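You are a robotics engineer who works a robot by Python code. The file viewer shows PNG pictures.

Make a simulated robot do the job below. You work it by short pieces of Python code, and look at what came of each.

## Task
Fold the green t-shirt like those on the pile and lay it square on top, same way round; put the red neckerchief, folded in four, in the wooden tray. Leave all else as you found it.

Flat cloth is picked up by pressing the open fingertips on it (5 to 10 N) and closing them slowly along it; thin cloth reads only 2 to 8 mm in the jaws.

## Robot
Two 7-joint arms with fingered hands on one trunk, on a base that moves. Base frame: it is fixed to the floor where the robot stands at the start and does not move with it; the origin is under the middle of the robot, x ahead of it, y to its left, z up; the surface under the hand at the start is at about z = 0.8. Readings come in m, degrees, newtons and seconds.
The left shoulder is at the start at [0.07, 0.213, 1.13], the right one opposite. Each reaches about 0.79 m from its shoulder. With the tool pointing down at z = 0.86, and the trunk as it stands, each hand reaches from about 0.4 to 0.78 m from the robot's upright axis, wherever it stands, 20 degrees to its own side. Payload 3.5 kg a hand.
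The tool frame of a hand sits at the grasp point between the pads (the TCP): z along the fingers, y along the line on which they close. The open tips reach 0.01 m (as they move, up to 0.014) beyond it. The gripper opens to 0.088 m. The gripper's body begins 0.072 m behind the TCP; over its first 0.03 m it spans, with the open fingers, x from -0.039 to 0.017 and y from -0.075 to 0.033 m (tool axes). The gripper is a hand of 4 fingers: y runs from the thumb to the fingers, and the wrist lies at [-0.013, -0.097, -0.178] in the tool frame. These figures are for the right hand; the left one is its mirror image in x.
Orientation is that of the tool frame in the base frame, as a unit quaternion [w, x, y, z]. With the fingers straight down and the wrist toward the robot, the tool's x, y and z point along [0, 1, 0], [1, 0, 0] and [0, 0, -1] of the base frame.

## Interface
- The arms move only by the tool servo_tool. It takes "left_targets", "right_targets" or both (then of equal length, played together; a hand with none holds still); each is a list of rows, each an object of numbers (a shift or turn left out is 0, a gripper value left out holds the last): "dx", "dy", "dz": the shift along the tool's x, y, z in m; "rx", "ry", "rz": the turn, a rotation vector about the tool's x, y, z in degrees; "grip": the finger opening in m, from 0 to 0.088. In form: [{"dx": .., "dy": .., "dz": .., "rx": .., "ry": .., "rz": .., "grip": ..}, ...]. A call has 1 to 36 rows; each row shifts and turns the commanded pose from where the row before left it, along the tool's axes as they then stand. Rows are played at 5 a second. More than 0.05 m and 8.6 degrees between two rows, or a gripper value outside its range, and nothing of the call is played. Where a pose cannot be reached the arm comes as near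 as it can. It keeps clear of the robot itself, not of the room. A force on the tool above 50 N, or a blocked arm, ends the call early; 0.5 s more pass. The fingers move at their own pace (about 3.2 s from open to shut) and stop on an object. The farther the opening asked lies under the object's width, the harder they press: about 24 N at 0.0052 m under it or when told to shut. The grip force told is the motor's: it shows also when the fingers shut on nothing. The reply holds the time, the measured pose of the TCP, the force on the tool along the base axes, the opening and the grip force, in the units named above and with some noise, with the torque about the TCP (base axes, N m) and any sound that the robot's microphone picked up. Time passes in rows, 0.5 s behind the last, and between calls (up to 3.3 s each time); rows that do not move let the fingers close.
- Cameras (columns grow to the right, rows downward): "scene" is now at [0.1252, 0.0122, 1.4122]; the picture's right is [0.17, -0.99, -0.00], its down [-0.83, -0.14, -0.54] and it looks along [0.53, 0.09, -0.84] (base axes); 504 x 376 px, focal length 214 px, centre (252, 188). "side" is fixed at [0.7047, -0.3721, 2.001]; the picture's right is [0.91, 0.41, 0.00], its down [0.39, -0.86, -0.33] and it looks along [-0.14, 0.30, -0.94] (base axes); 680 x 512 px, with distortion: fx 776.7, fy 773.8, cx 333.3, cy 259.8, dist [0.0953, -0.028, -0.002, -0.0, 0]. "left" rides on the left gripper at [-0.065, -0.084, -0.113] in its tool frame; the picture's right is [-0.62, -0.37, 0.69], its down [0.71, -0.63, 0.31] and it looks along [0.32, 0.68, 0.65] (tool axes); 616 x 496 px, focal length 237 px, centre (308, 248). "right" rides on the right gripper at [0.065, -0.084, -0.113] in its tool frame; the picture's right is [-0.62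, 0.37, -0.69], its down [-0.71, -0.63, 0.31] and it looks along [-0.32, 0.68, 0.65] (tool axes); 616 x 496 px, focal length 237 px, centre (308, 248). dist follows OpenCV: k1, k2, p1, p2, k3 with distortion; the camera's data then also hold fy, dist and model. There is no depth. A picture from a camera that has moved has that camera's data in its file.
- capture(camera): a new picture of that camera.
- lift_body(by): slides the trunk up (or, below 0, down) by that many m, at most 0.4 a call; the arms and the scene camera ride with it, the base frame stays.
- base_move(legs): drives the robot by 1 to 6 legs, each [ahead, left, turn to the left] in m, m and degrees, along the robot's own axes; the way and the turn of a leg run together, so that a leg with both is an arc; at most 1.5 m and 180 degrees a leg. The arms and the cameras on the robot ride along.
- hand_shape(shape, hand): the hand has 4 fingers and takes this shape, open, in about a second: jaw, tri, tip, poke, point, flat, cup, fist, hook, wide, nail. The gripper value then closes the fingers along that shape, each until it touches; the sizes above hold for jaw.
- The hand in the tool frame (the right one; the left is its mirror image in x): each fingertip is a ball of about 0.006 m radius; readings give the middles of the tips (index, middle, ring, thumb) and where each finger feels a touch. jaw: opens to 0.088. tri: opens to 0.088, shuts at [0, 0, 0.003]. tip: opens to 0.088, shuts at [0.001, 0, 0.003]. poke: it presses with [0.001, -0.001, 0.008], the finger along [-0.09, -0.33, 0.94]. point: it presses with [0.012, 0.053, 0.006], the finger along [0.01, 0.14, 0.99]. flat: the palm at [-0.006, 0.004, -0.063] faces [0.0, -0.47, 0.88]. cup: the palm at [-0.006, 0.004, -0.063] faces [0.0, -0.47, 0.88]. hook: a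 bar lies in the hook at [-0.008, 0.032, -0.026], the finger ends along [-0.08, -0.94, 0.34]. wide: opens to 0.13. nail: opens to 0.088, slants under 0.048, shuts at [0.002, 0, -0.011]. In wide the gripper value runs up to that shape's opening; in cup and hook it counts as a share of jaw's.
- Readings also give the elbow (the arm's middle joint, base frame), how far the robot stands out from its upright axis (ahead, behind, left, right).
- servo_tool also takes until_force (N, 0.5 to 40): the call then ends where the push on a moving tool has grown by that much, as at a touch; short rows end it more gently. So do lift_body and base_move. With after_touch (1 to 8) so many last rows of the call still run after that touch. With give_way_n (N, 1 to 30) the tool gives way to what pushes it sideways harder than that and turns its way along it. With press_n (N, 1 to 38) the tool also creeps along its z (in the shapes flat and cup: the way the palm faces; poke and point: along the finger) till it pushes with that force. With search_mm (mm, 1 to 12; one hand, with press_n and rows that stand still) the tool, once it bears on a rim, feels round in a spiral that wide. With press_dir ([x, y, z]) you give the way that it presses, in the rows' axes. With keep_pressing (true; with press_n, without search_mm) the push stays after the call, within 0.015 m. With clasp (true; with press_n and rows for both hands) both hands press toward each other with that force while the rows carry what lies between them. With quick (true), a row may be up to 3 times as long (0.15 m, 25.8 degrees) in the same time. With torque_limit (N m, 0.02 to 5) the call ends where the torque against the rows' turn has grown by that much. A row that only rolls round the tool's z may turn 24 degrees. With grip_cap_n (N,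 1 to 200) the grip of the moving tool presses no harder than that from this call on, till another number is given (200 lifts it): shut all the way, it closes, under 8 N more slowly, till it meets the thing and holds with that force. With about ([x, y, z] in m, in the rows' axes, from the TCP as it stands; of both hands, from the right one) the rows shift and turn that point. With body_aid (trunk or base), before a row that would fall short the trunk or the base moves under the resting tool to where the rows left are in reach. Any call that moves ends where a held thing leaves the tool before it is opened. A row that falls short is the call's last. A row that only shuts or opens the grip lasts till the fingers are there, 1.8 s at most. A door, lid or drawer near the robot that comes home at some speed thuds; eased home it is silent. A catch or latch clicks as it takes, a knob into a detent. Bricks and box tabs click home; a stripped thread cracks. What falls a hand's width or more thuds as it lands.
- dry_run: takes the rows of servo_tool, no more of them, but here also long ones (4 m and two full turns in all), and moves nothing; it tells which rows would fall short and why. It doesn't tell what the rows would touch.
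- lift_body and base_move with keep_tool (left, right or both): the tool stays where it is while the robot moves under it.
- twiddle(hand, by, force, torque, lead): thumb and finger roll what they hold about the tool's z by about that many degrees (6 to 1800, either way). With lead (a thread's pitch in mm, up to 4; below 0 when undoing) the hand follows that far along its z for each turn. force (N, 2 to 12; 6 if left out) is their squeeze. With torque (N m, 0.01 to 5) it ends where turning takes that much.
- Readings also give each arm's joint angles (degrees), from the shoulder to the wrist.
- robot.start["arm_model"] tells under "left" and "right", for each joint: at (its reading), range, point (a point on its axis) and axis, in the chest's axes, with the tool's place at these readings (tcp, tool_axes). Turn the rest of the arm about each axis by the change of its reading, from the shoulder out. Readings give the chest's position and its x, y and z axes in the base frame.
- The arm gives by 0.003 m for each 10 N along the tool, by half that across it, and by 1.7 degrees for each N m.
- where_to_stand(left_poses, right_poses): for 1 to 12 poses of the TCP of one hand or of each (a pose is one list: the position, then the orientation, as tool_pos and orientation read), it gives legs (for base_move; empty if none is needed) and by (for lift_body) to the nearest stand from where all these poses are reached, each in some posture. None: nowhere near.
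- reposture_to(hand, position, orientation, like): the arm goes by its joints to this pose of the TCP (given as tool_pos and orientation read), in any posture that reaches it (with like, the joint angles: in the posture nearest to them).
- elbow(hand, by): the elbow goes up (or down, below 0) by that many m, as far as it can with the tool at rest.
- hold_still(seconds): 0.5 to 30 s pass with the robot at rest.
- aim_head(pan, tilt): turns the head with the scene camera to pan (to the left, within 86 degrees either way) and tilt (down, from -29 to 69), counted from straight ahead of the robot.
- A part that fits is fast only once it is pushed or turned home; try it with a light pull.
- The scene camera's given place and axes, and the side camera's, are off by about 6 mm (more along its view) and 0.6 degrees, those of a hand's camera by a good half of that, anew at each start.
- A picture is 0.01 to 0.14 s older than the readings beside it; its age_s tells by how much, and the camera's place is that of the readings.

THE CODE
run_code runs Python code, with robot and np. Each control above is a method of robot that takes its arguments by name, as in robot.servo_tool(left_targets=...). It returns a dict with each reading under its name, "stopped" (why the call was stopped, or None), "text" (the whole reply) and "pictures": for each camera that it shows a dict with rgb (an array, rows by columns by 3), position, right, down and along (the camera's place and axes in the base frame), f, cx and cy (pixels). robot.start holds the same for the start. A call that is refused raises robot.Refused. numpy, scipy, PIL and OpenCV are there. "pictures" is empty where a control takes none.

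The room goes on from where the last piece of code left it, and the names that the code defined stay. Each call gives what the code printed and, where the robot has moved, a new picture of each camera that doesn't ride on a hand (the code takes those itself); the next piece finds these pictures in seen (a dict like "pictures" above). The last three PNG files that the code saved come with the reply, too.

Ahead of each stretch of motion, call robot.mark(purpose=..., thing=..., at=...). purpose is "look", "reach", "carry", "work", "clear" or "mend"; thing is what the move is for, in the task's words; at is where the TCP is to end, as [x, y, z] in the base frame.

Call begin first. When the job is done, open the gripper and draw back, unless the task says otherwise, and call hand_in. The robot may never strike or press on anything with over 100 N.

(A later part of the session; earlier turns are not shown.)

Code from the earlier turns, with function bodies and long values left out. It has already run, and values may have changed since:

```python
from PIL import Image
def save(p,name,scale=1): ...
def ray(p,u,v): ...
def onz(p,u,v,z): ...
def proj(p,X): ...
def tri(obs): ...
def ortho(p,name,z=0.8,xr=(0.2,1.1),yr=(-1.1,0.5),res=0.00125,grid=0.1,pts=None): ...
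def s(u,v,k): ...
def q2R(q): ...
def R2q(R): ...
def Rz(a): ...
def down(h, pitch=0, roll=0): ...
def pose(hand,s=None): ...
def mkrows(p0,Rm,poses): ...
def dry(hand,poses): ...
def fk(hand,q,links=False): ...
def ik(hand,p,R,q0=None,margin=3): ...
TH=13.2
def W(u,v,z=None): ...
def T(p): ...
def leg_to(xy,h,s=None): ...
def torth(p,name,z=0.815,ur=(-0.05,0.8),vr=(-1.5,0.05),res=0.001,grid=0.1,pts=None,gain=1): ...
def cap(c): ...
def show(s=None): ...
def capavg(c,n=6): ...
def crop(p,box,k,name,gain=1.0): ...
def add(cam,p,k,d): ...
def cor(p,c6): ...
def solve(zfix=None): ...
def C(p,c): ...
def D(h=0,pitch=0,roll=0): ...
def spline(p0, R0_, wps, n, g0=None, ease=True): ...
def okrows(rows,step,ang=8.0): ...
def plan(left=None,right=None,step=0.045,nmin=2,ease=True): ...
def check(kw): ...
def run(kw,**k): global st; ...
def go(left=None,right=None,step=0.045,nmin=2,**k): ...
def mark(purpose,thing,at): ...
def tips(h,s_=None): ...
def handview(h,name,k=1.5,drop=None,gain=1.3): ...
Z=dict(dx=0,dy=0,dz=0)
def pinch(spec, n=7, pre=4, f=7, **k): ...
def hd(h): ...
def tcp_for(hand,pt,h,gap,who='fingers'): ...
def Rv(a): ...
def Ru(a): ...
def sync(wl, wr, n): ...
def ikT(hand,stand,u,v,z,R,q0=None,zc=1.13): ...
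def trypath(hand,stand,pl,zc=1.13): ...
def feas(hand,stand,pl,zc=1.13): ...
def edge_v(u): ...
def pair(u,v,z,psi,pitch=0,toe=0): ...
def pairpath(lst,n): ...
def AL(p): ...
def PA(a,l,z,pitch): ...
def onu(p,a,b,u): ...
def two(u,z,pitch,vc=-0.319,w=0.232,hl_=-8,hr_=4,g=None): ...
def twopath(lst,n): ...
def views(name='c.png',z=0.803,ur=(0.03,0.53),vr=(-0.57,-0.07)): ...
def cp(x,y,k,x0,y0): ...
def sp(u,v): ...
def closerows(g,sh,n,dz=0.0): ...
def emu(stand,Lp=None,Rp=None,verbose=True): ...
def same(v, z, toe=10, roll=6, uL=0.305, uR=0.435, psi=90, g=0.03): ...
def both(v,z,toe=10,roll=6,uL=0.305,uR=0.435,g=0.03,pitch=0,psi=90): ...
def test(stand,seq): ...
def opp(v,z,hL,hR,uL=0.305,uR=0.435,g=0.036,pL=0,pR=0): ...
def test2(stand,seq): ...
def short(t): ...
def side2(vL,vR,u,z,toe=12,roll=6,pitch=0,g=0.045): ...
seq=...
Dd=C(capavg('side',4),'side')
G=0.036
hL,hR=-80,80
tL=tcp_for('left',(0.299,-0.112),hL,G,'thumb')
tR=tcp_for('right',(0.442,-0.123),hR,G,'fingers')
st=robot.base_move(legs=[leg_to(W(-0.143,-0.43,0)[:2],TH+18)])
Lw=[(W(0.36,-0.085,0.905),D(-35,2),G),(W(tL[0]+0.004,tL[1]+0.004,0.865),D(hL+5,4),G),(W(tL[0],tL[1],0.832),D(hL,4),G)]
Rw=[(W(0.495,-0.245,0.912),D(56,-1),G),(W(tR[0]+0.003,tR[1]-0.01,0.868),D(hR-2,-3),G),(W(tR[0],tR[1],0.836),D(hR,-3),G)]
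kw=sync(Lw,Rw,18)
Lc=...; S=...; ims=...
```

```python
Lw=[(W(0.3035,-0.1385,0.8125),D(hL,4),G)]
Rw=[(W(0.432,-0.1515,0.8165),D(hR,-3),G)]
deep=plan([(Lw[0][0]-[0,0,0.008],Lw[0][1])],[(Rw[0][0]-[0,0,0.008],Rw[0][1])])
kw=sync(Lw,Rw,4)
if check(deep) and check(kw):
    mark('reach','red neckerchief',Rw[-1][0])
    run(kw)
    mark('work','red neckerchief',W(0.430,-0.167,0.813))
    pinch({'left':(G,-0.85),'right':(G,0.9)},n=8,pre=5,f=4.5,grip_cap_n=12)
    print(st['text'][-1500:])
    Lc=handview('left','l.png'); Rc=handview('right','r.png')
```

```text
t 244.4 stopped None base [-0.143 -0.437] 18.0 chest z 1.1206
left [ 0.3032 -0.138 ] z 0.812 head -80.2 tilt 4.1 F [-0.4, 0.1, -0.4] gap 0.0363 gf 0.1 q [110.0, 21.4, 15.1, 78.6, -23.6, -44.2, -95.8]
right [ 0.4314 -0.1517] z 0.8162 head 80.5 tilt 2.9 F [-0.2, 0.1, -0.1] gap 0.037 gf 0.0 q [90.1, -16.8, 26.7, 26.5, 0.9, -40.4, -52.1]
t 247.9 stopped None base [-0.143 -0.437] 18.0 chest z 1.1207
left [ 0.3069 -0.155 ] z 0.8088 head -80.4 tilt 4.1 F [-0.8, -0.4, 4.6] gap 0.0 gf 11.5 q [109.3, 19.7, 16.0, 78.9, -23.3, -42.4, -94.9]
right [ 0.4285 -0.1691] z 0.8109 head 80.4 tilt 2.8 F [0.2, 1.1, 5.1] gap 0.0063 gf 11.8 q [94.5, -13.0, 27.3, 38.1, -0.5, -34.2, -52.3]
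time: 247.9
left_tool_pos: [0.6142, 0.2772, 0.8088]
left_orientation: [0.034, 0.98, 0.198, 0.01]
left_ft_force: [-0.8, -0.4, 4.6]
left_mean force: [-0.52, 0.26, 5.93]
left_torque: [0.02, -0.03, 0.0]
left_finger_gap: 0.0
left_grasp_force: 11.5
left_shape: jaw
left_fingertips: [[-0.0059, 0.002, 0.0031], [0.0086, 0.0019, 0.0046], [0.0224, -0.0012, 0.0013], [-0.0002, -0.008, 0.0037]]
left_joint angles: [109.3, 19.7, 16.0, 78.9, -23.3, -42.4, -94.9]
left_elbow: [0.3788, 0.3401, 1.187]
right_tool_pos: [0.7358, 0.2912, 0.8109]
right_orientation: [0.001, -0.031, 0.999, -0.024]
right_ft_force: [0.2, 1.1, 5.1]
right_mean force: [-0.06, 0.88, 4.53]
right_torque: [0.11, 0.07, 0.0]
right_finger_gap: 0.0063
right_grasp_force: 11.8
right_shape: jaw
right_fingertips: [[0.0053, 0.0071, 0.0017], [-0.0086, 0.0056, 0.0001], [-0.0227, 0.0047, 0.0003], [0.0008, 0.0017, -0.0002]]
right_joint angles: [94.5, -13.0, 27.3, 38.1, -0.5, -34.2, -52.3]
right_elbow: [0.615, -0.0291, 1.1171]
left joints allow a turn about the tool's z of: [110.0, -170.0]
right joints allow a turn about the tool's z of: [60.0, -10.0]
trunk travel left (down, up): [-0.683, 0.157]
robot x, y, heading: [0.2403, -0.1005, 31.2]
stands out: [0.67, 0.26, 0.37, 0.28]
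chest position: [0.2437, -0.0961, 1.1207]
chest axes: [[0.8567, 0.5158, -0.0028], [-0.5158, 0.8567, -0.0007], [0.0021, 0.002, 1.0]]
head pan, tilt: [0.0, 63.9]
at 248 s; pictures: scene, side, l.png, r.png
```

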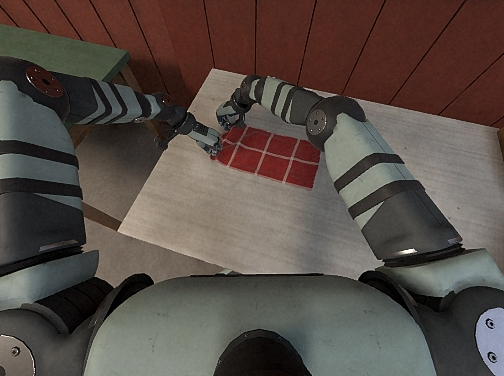

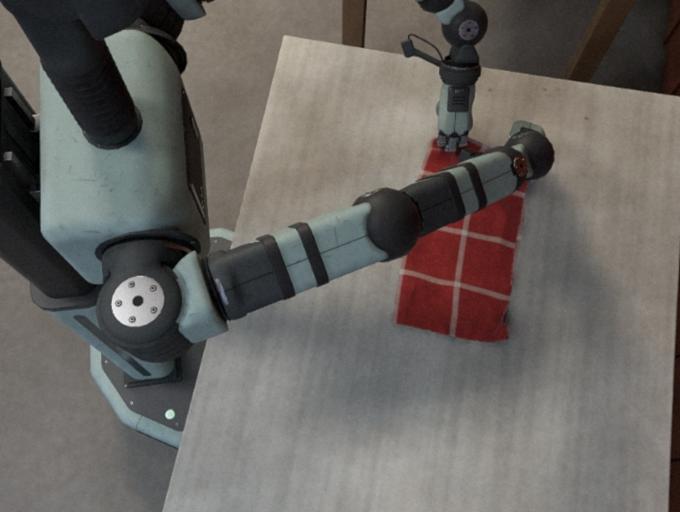

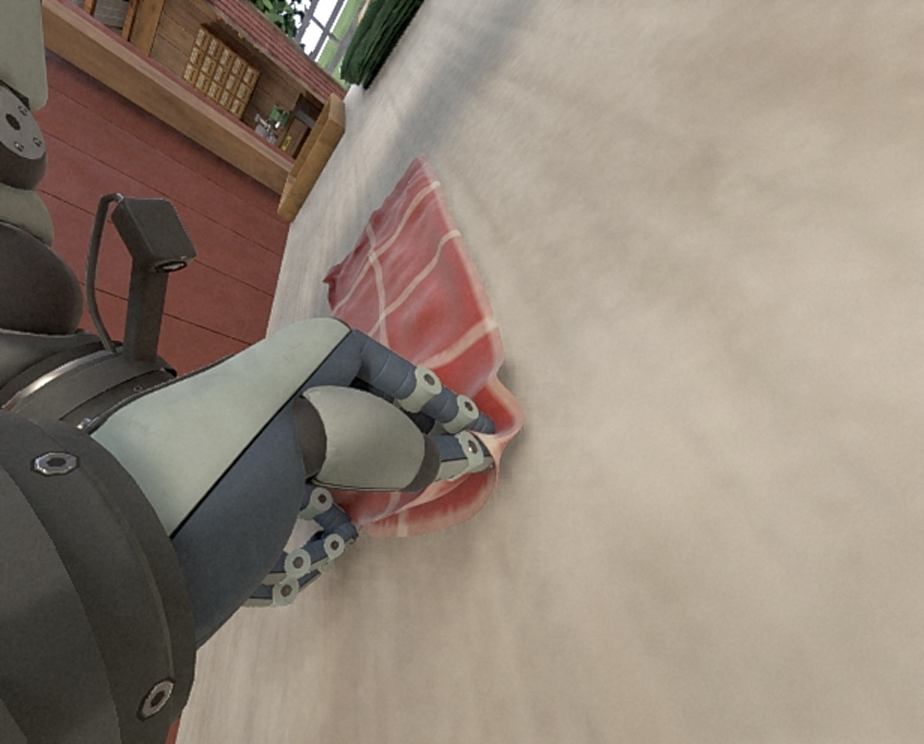

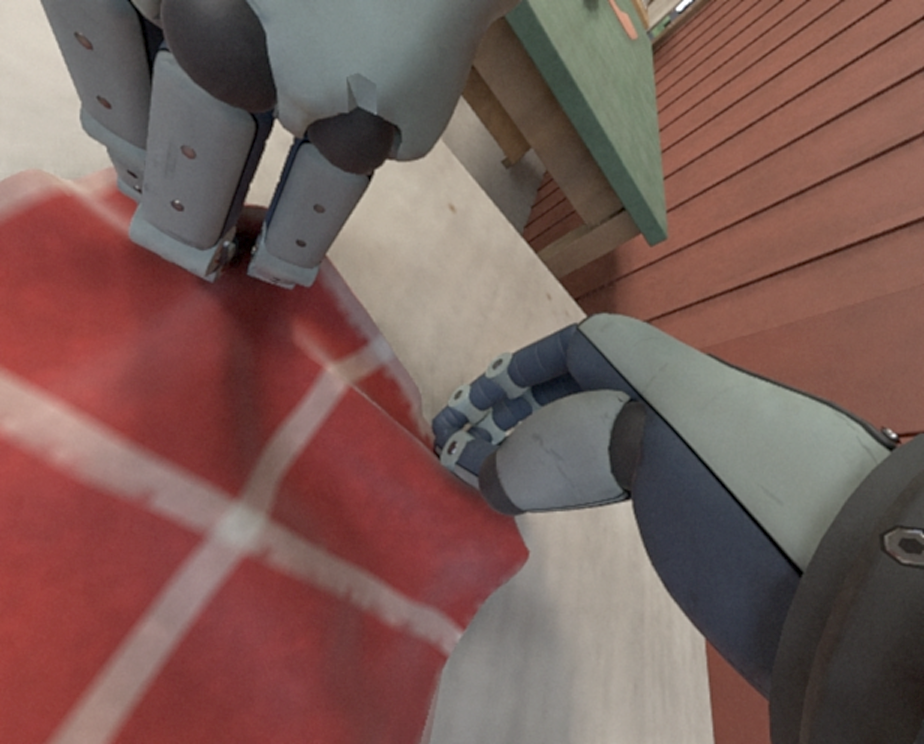

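```python
Lc=C(capavg('left',4),'left'); Rc=C(capavg('right',4),'right'); S=C(capavg('scene',4),'scene')
a=crop(Lc,(190,220,370,400),4,None,1.4); b=crop(Rc,(200,220,380,400),4,None,1.4)
Image.fromarray(np.hstack([a,b])).save('z.png')
Image.fromarray(crop(S,(185,100,275,180),10,None,1.4)).save('s.png')
```

```text
at 248 s; pictures: z.png, s.png
```

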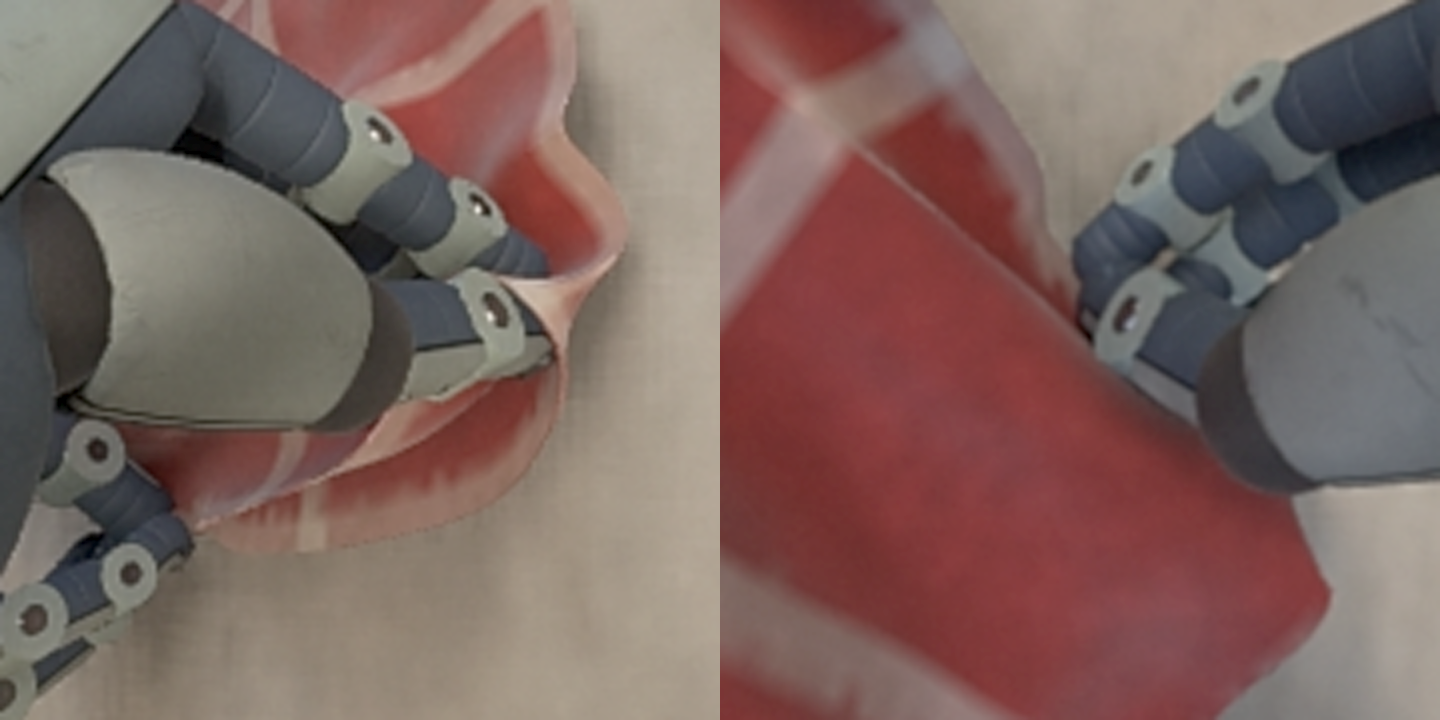

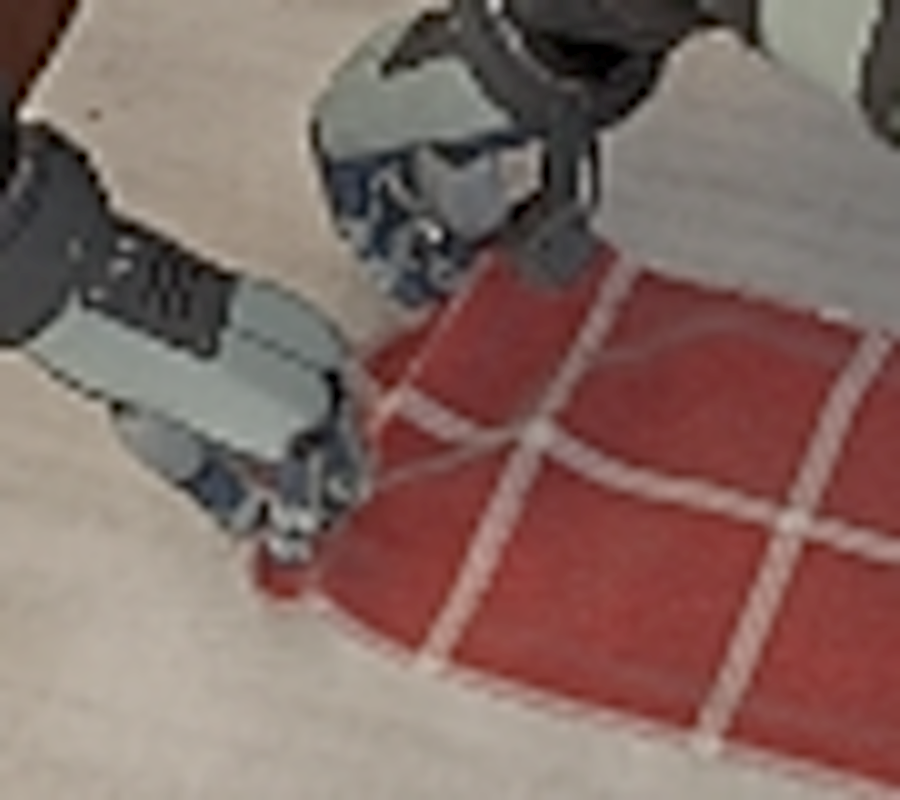

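```python
Lw=[(W(0.3065,-0.155,0.826),D(-80,3)),(W(0.306,-0.162,0.862),D(-81,2))]
Rw=[(W(0.430,-0.168,0.828),D(80,-2)),(W(0.433,-0.170,0.864),D(81,-1))]
kw=sync(Lw,Rw,6)
if check(kw):
    mark('work','red neckerchief',Rw[-1][0])
    run(kw)
    Lc=handview('left','l.png'); Rc=handview('right','r.png')
    S=C(capavg('scene',4),'scene'); Image.fromarray(crop(S,(185,90,325,200),7,None,1.4)).save('s.png')
```

```text
t 249.4 stopped stopped in row 4 (right hand): the held thing left the tool; the commanded pose is now the measured one base [-0.143 -0.437] 18.0 chest z 1.1207
left [ 0.3048 -0.1539] z 0.8328 head -80.4 tilt 2.8 F [-0.2, 0.1, -0.5] gap 0.0 gf 12.2 q [114.2, 19.4, 15.0, 82.1, -22.3, -43.0, -93.5]
right [ 0.4296 -0.1687] z 0.8351 head 80.4 tilt 1.8 F [0.3, -0.2, -0.2] gap 0.0 gf 2.9 q [99.1, -11.5, 28.4, 43.1, -1.0, -33.3, -51.3]
at 250 s; pictures: scene, side, l.png, r.png, s.png
```

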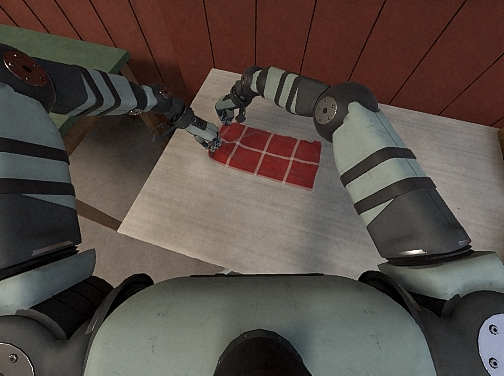

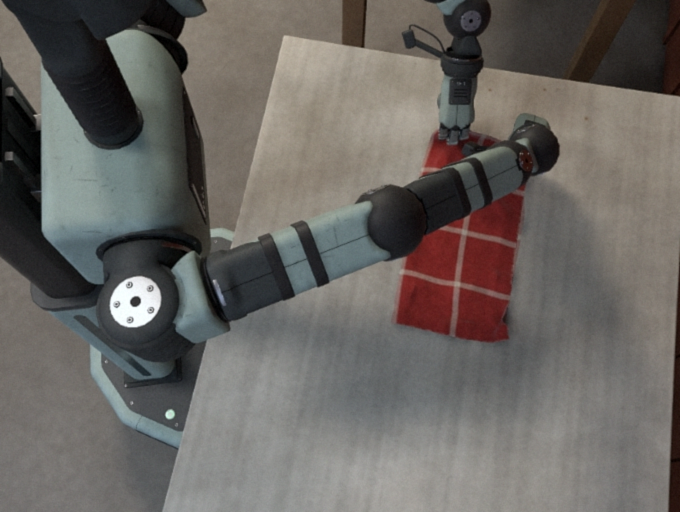

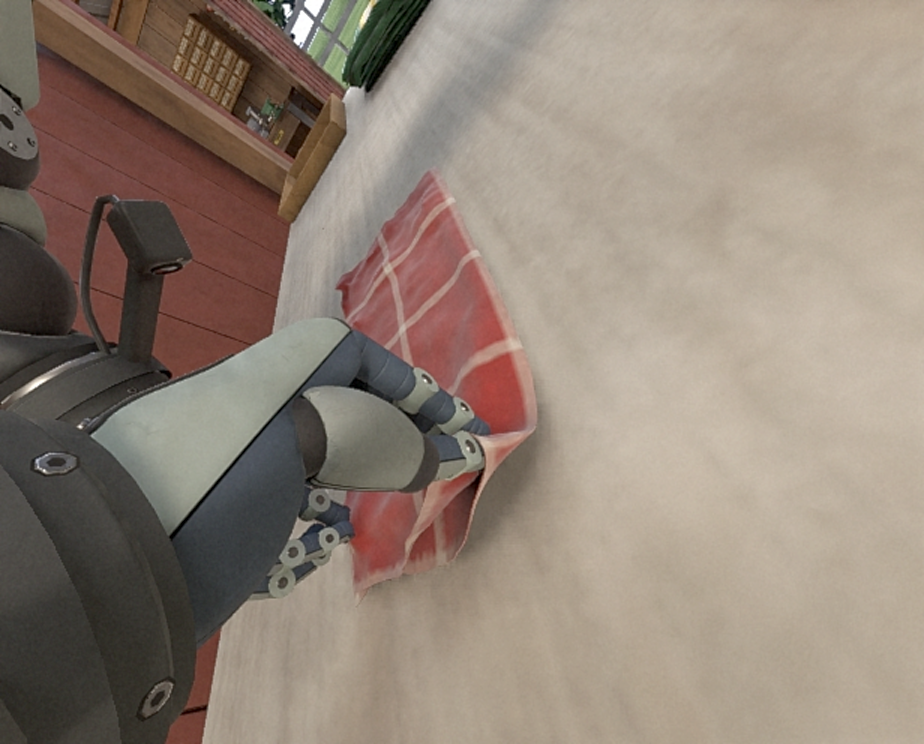

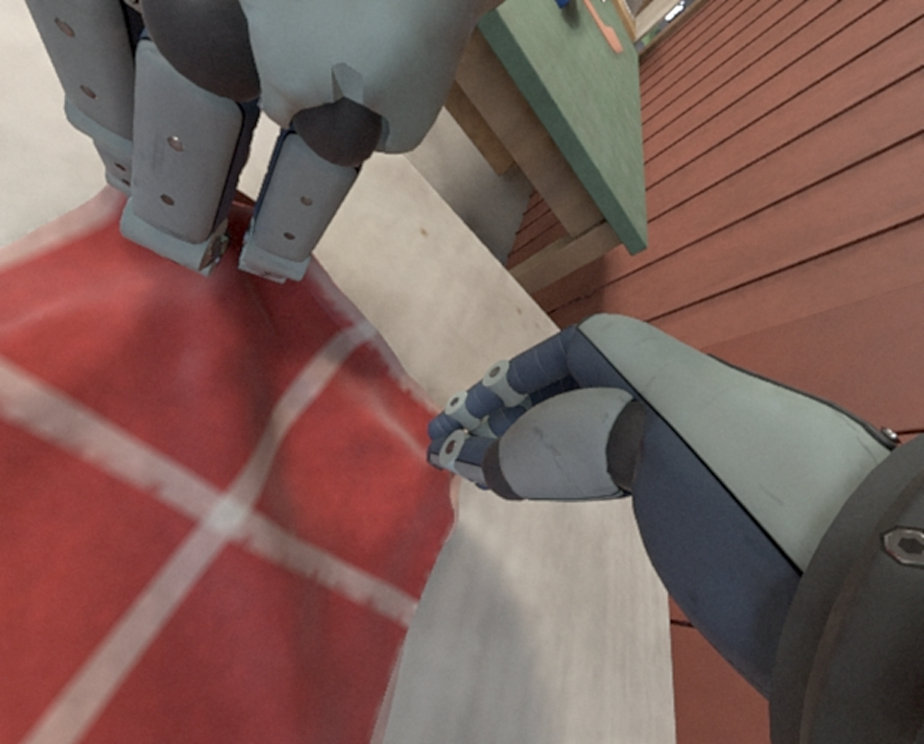

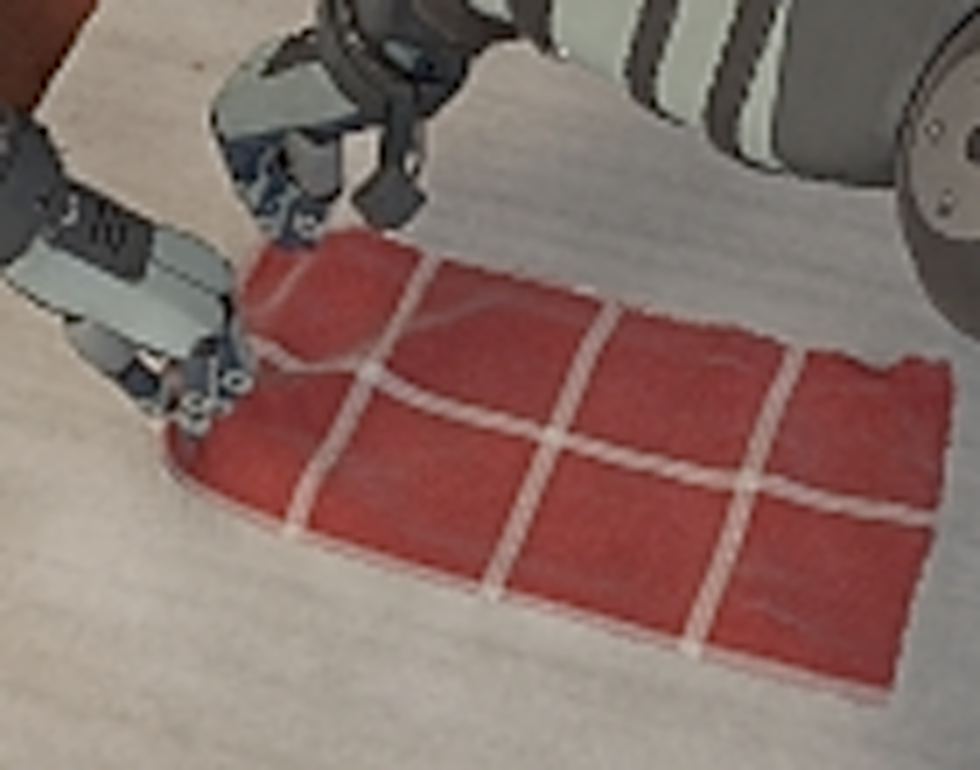

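```python
Lc=C(capavg('left',3),'left'); Rc=C(capavg('right',3),'right'); S=C(capavg('scene',3),'scene')
pts=[T(t) for t in tips('right')]
ims=[torth(p,None,z=0.805,ur=(0.34,0.49),vr=(-0.24,-0.09),res=0.0003,grid=0.02,gain=1.3,pts=pts) for p in (S,Lc,Rc)]
Image.fromarray(np.hstack(ims)).save('c.png')
print(st['right_fingertips'],st['left_fingertips'])
print(robot.start['right_fingertips'],robot.start['right_finger_gap'])
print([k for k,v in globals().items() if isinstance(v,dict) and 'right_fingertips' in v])
for g in (0.05,0.044,0.036,0.028,0.02,0.01):
    t=robot.dry_run(right_targets=[dict(Z,grip=g)])['text']; print(g,t[-260:])
```

```text
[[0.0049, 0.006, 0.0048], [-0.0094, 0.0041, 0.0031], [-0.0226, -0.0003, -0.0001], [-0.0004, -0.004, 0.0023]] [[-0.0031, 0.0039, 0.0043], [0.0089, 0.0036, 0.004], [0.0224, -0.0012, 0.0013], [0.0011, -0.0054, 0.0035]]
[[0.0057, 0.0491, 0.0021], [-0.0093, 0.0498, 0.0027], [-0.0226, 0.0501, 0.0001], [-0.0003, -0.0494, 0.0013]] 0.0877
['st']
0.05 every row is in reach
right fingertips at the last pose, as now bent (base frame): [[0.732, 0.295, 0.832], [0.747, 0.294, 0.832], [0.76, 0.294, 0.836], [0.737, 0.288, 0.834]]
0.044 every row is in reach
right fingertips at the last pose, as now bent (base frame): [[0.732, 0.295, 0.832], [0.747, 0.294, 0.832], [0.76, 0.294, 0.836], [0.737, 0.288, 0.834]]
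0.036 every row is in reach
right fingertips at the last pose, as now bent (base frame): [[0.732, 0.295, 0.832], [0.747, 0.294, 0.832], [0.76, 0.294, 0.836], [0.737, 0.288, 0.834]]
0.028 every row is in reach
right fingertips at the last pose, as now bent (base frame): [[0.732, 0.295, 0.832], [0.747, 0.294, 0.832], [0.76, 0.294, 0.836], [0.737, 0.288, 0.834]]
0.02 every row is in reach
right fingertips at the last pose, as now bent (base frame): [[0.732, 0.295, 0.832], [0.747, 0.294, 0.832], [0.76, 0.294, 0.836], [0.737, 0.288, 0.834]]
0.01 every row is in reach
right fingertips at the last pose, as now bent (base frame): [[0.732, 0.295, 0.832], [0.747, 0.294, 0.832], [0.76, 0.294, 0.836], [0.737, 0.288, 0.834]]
at 250 s; pictures: scene, side, c.png
```

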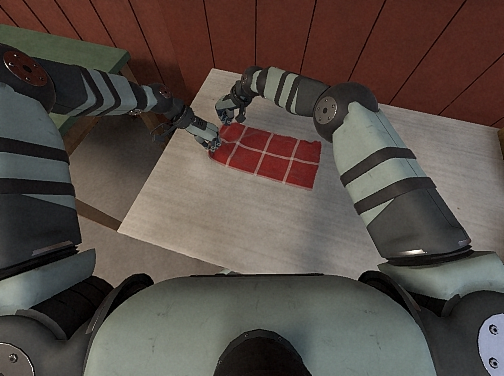

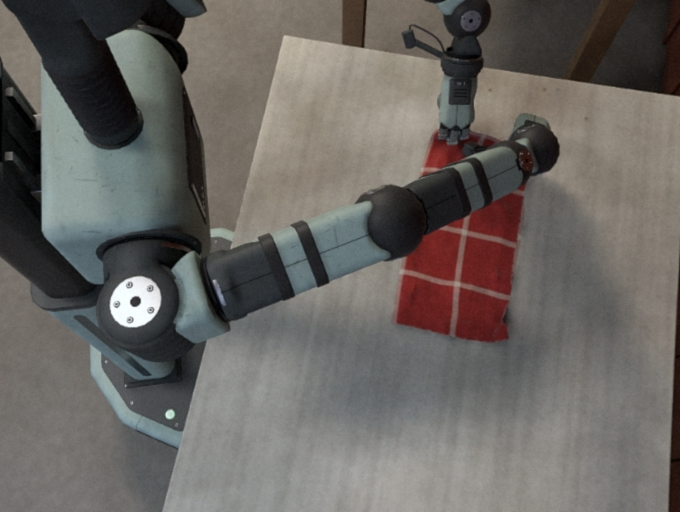

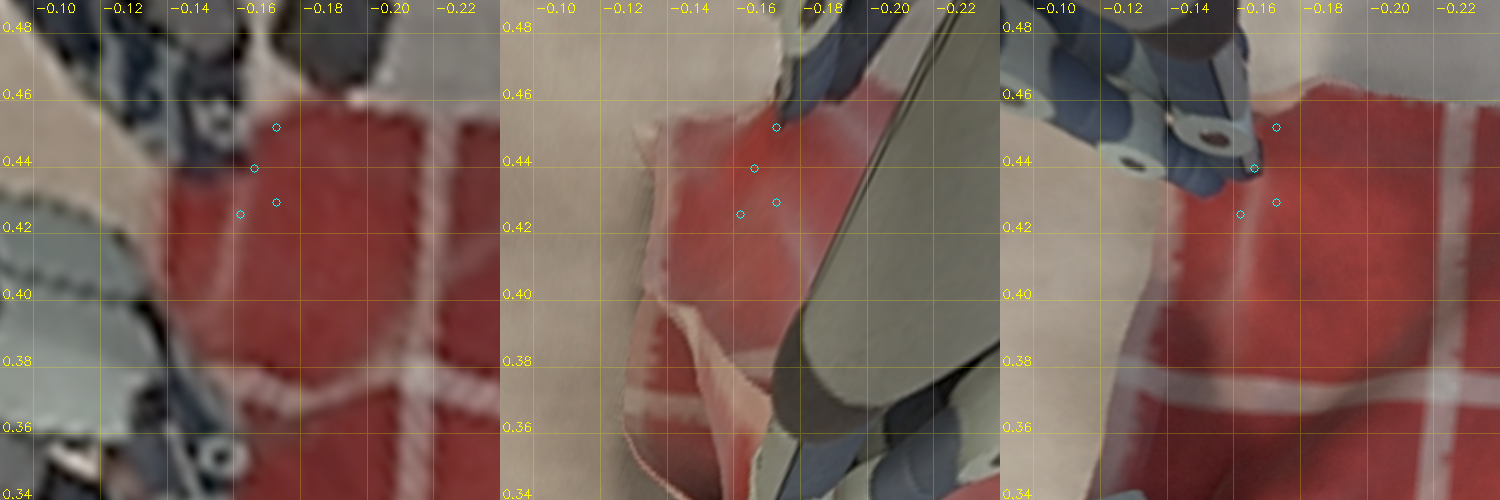

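```python
G2=0.044; hR=84
tR=tcp_for('right',(0.428,-0.127),hR,G2,'fingers'); print(tR)
p1=W(tR[0],tR[1],0.828)
kw=plan(None,[(W(0.427,-0.161,0.836),D(82,-5),G2),(p1,D(hR,-8),G2)],nmin=6)
for r in kw['right_targets']: r['grip']=G2
kw['right_targets']+=[dict(Z),dict(Z)]
if check(kw):
    mark('mend','red neckerchief',p1)
    run(kw); print(st['right_fingertips']); print(np.round([np.r_[T(t),t[2]] for t in tips('right')],4))
    Lc=C(capavg('left',2),'left'); Rc=handview('right','r.png',drop=0.805); S=C(capavg('scene',3),'scene')
    pts=[T(t) for t in tips('right')]
    ims=[torth(p,None,z=0.805,ur=(0.34,0.49),vr=(-0.24,-0.09),res=0.0003,grid=0.02,gain=1.3,pts=pts) for p in (S,Lc,Rc)]
    Image.fromarray(np.hstack(ims)).save('c.png')
```

```text
[ 0.42208964 -0.15453303]
t 251.7 stopped None base [-0.143 -0.437] 18.0 chest z 1.122
left [ 0.3055 -0.1541] z 0.8328 head -80.4 tilt 2.8 F [-0.2, 0.2, -0.4] gap 0.0 gf 11.9 q [113.9, 19.3, 15.1, 81.9, -22.3, -42.9, -93.6]
right [ 0.4228 -0.1534] z 0.8281 head 84.1 tilt 8.0 F [-0.3, -0.7, -0.1] gap 0.0422 gf 0.1 q [85.6, -21.5, 20.5, 12.5, 0.4, -53.3, -50.5]
[[0.0048, 0.0269, 0.0046], [-0.0096, 0.028, 0.003], [-0.024, 0.028, 0.0012], [0.0001, -0.0291, 0.0031]]
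[[ 0.4207 -0.1271  0.8198]
 [ 0.4352 -0.1272  0.8212]
 [ 0.4496 -0.1285  0.8229]
 [ 0.4197 -0.1825  0.8291]]
at 252 s; pictures: scene, side, r.png, c.png
```

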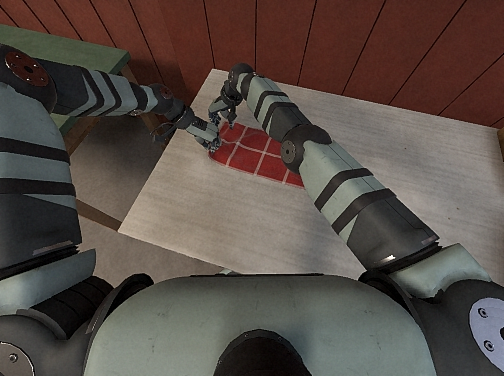

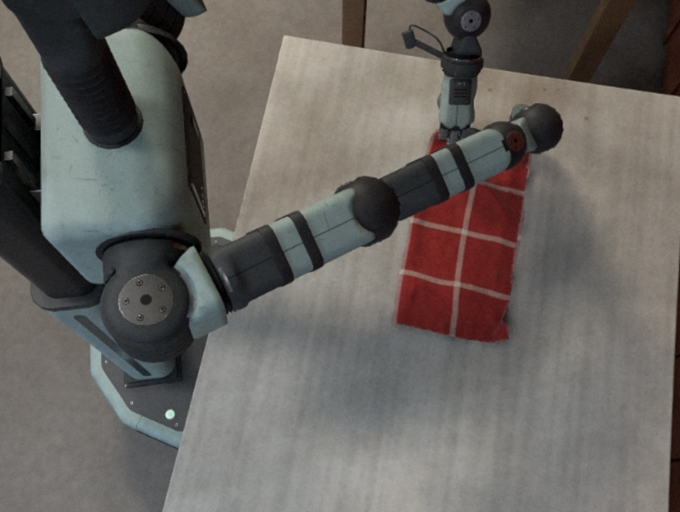

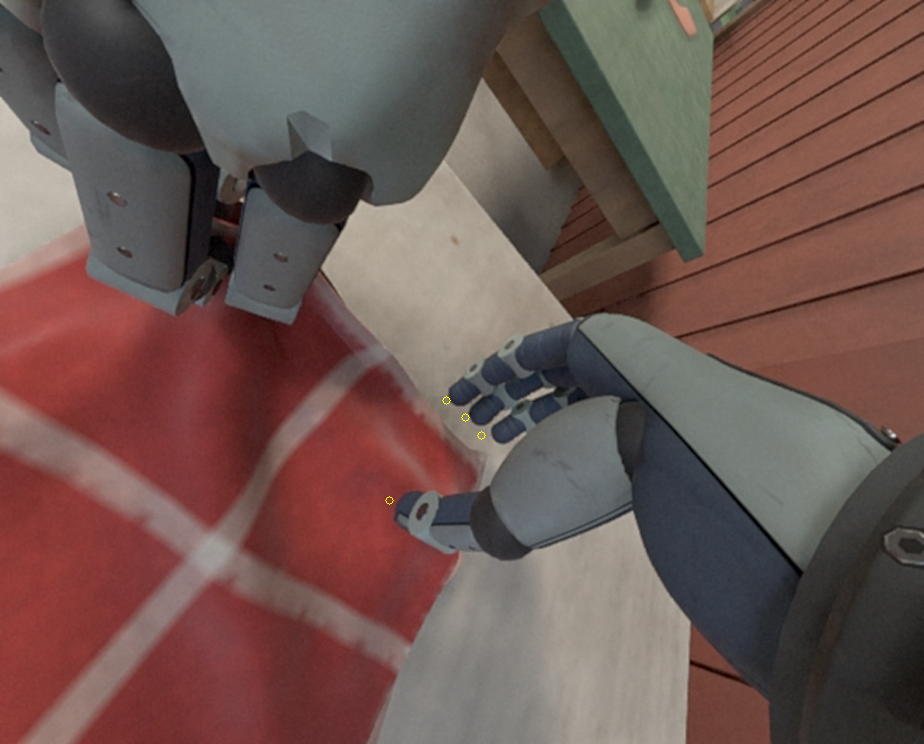

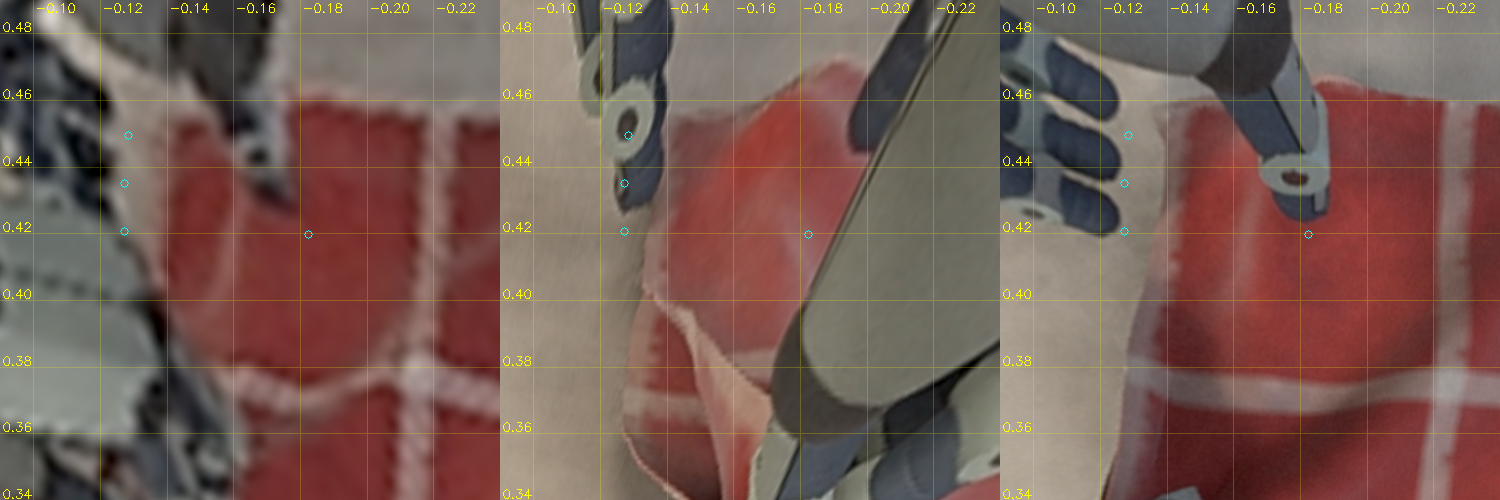

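```python
p1=W(0.4225,-0.1555,0.8155)
kw=plan(None,[(W(0.4226,-0.1545,0.823),D(hR,-1),None),(p1,D(hR,2.5),None)],nmin=4)
if check(kw):
    mark('mend','red neckerchief',W(0.420,-0.175,0.812))
    run(kw); print(np.round([np.r_[T(t),t[2]] for t in tips('right')],4))
    run({'right_targets':[dict(Z) for _ in range(4)]+[dict(dy=-0.9*G2/2/10,grip=round(G2*(1-i/10),5)) for i in range(1,5)]},press_n=5,grip_cap_n=12)
    print(st['right_fingertips']); print([l for l in st['text'].split('\n') if 'touch' in l or 'feel' in l])
    Lc=handview('left','l.png'); Rc=handview('right','r.png')
```

```text
t 253.5 stopped None base [-0.143 -0.437] 18.0 chest z 1.1211
left [ 0.3054 -0.1542] z 0.8328 head -80.4 tilt 2.8 F [-0.1, 0.0, -0.4] gap 0.0 gf 12.1 q [114.1, 19.4, 15.1, 82.0, -22.3, -43.0, -93.5]
right [ 0.4217 -0.1577] z 0.8165 head 84.0 tilt 2.3 F [-0.2, -0.1, 0.3] gap 0.0422 gf 0.0 q [95.7, -11.8, 25.0, 41.9, -9.7, -30.2, -50.3]
[[ 0.4198 -0.1303  0.813 ]
 [ 0.4342 -0.1307  0.8146]
 [ 0.4485 -0.1323  0.8165]
 [ 0.4186 -0.1865  0.8122]]
t 255.6 stopped None base [-0.143 -0.437] 18.0 chest z 1.1211
left [ 0.3052 -0.1542] z 0.8329 head -80.4 tilt 2.8 F [-0.2, -0.1, -0.6] gap 0.0 gf 11.8 q [114.0, 19.4, 15.1, 82.0, -22.3, -43.0, -93.5]
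right [ 0.4208 -0.1653] z 0.8108 head 84.0 tilt 2.5 F [0.2, 0.6, 3.1] gap 0.0215 gf 3.4 q [96.2, -10.7, 24.5, 44.6, -10.5, -28.3, -50.9]
[[0.0054, 0.0105, 0.0021], [-0.0086, 0.0166, 0.0019], [-0.0229, 0.0137, 0.0008], [0.0009, -0.0058, -0.0014]]
[]
at 256 s; pictures: scene, side, l.png, r.png
```

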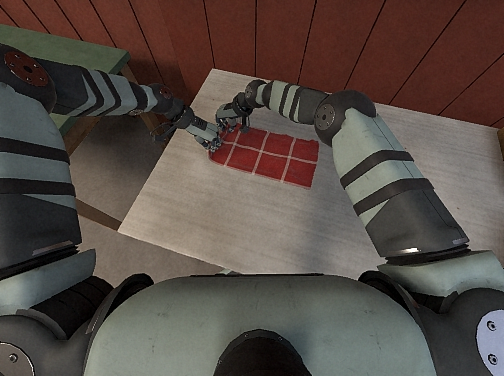

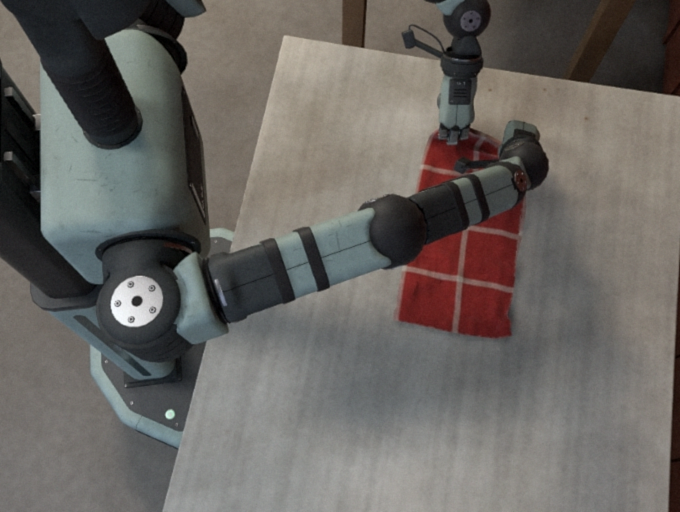

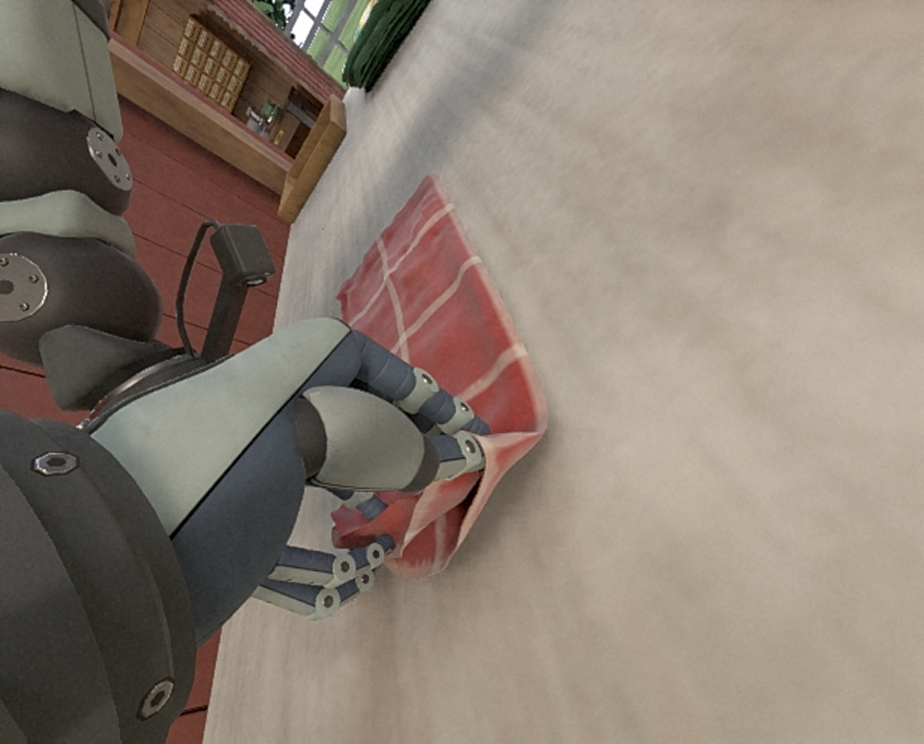

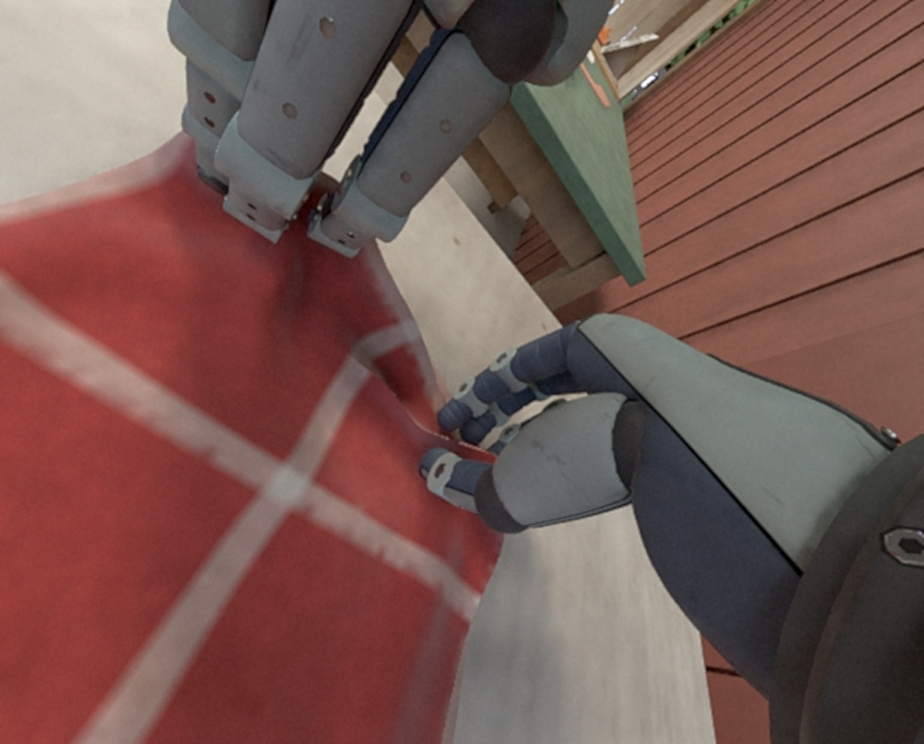

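```python
run({'right_targets':[dict(dy=-0.0012,grip=g) for g in (0.020,0.015,0.010,0.005,0.0)]+[dict(Z),dict(Z)]},press_n=4,grip_cap_n=12)
print(st['right_fingertips'])
pR=T(pose('right')[0])
Lw=[(W(0.3055,-0.1545,0.840),D(-80,2.5)),(W(0.305,-0.160,0.862),D(-81,2))]
Rw=[(W(pR[0]+0.001,pR[1],0.828),D(84,2)),(W(pR[0]+0.004,pR[1]-0.002,0.860),D(84,1))]
kw=sync(Lw,Rw,6)
if check(kw):
    mark('work','red neckerchief',Rw[-1][0])
    run(kw); print(st['right_fingertips'])
    Lc=handview('left','l.png'); Rc=handview('right','r.png')
    S=C(capavg('scene',4),'scene'); Image.fromarray(crop(S,(185,90,325,200),7,None,1.4)).save('s.png')
```

```text
t 258.1 stopped None base [-0.143 -0.437] 18.0 chest z 1.1211
left [ 0.3052 -0.1542] z 0.8329 head -80.4 tilt 2.8 F [-0.1, -0.1, -0.5] gap 0.0 gf 11.8 q [114.0, 19.3, 15.1, 81.9, -22.3, -43.0, -93.5]
right [ 0.4201 -0.1712] z 0.8109 head 84.1 tilt 2.5 F [-0.3, 1.1, 4.3] gap 0.0107 gf 12.2 q [97.2, -9.7, 24.3, 47.0, -11.1, -27.3, -51.1]
[[0.0052, 0.0091, 0.0021], [-0.0091, 0.0101, 0.0024], [-0.0232, 0.0069, 0.0001], [0.0012, -0.0026, -0.0001]]
t 259.9 stopped None base [-0.143 -0.437] 18.0 chest z 1.1211
left [ 0.305 -0.16 ] z 0.8624 head -80.7 tilt 2.1 F [-0.3, -0.2, -0.6] gap 0.0 gf 12.2 q [118.9, 18.7, 15.0, 84.7, -21.4, -44.3, -91.5]
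right [ 0.4238 -0.1739] z 0.8572 head 84.0 tilt 1.0 F [0.2, -0.1, -0.5] gap 0.0089 gf 12.3 q [104.2, -9.2, 24.9, 50.6, -10.1, -30.9, -48.4]
[[0.0051, 0.0086, 0.0032], [-0.0089, 0.0094, 0.002], [-0.0233, 0.0058, 0.0005], [0.0012, -0.0026, -0.0001]]
at 260 s; pictures: scene, side, l.png, r.png, s.png
```

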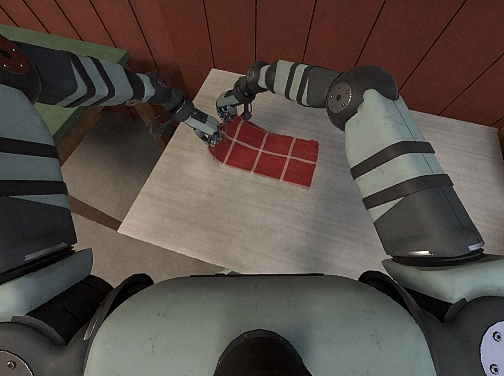

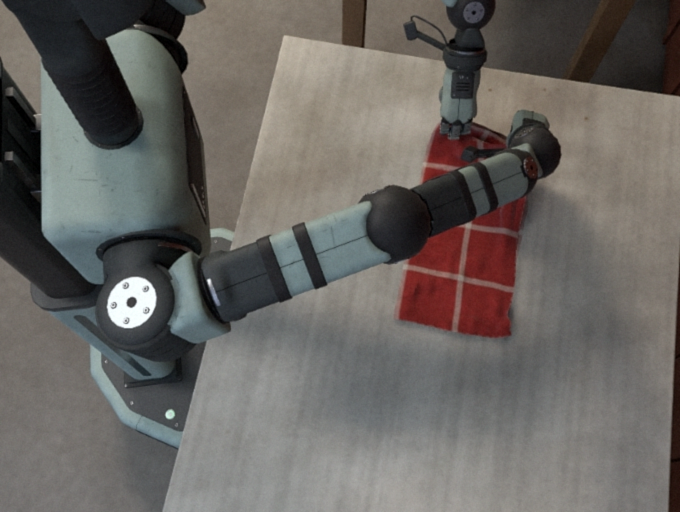

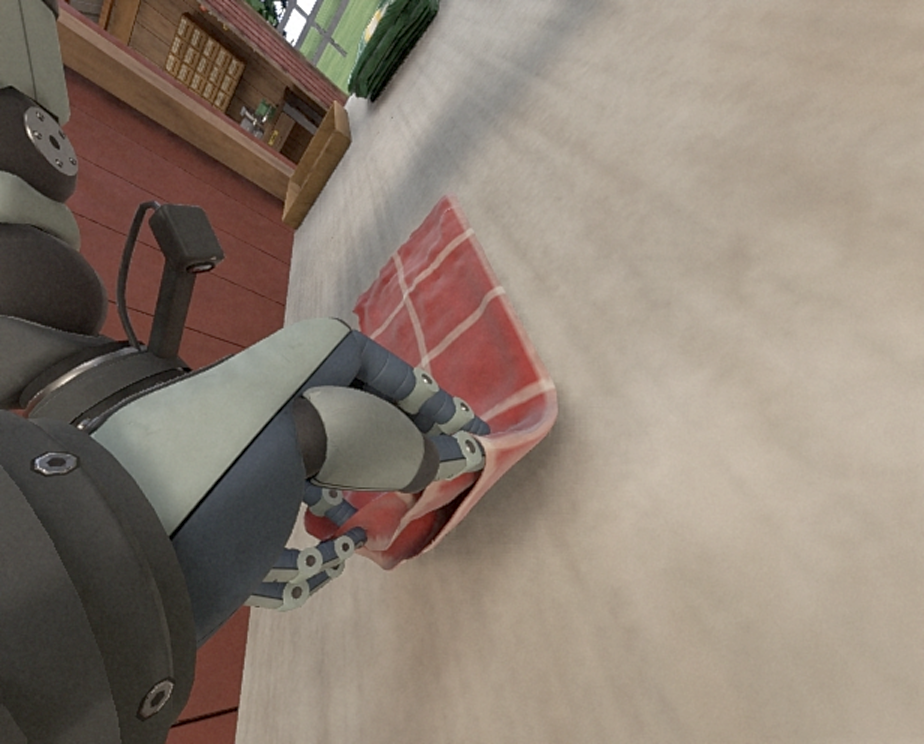

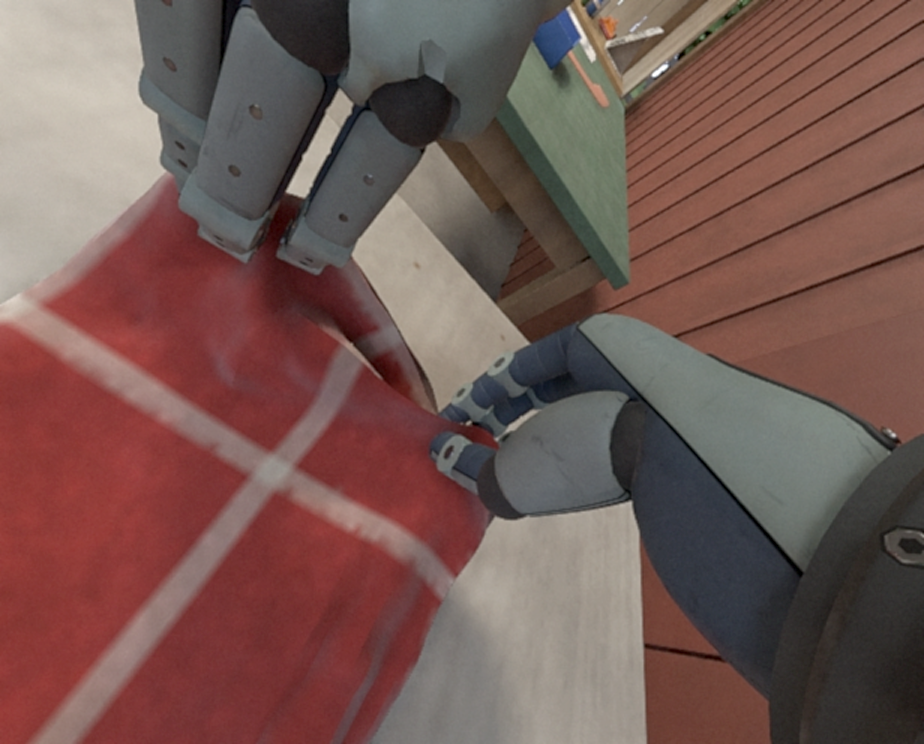

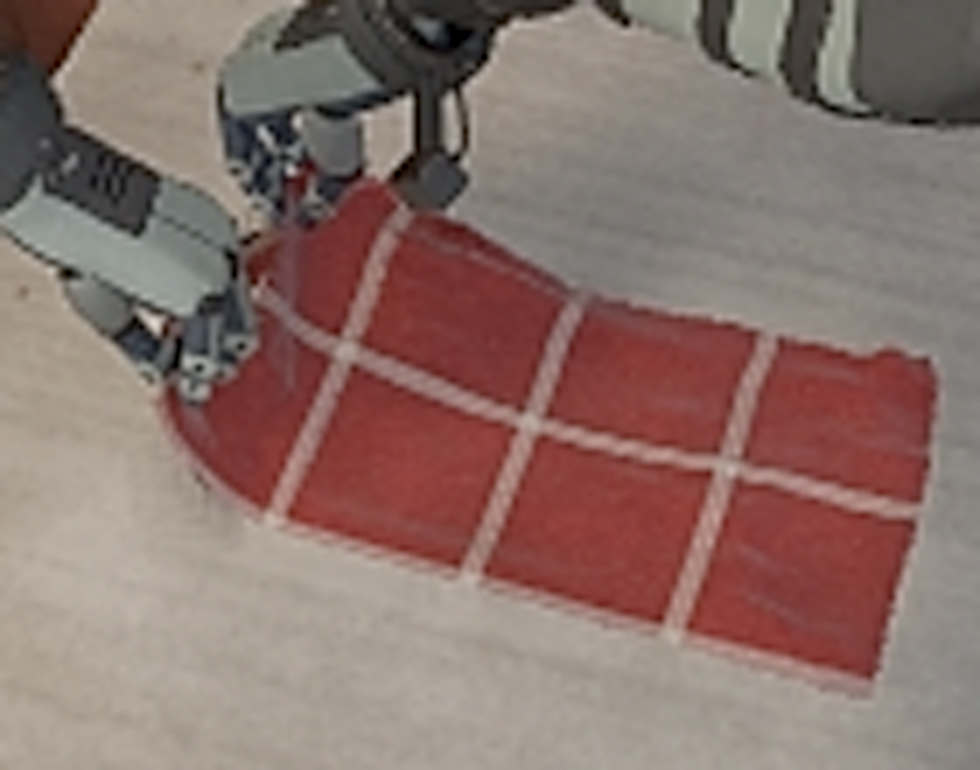

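```python
S,Dd=views('c.png',z=0.805,ur=(0.22,0.52),vr=(-0.54,-0.08))
Lc=C(capavg('left',4),'left'); Rc=C(capavg('right',4),'right')
a=crop(Lc,(180,240,380,400),4,None,1.5); b=crop(Rc,(190,200,350,360),4,None,1.5)
Image.fromarray(np.hstack([a,b])).save('z.png')
```

```text
at 260 s; pictures: c.png, z.png
```

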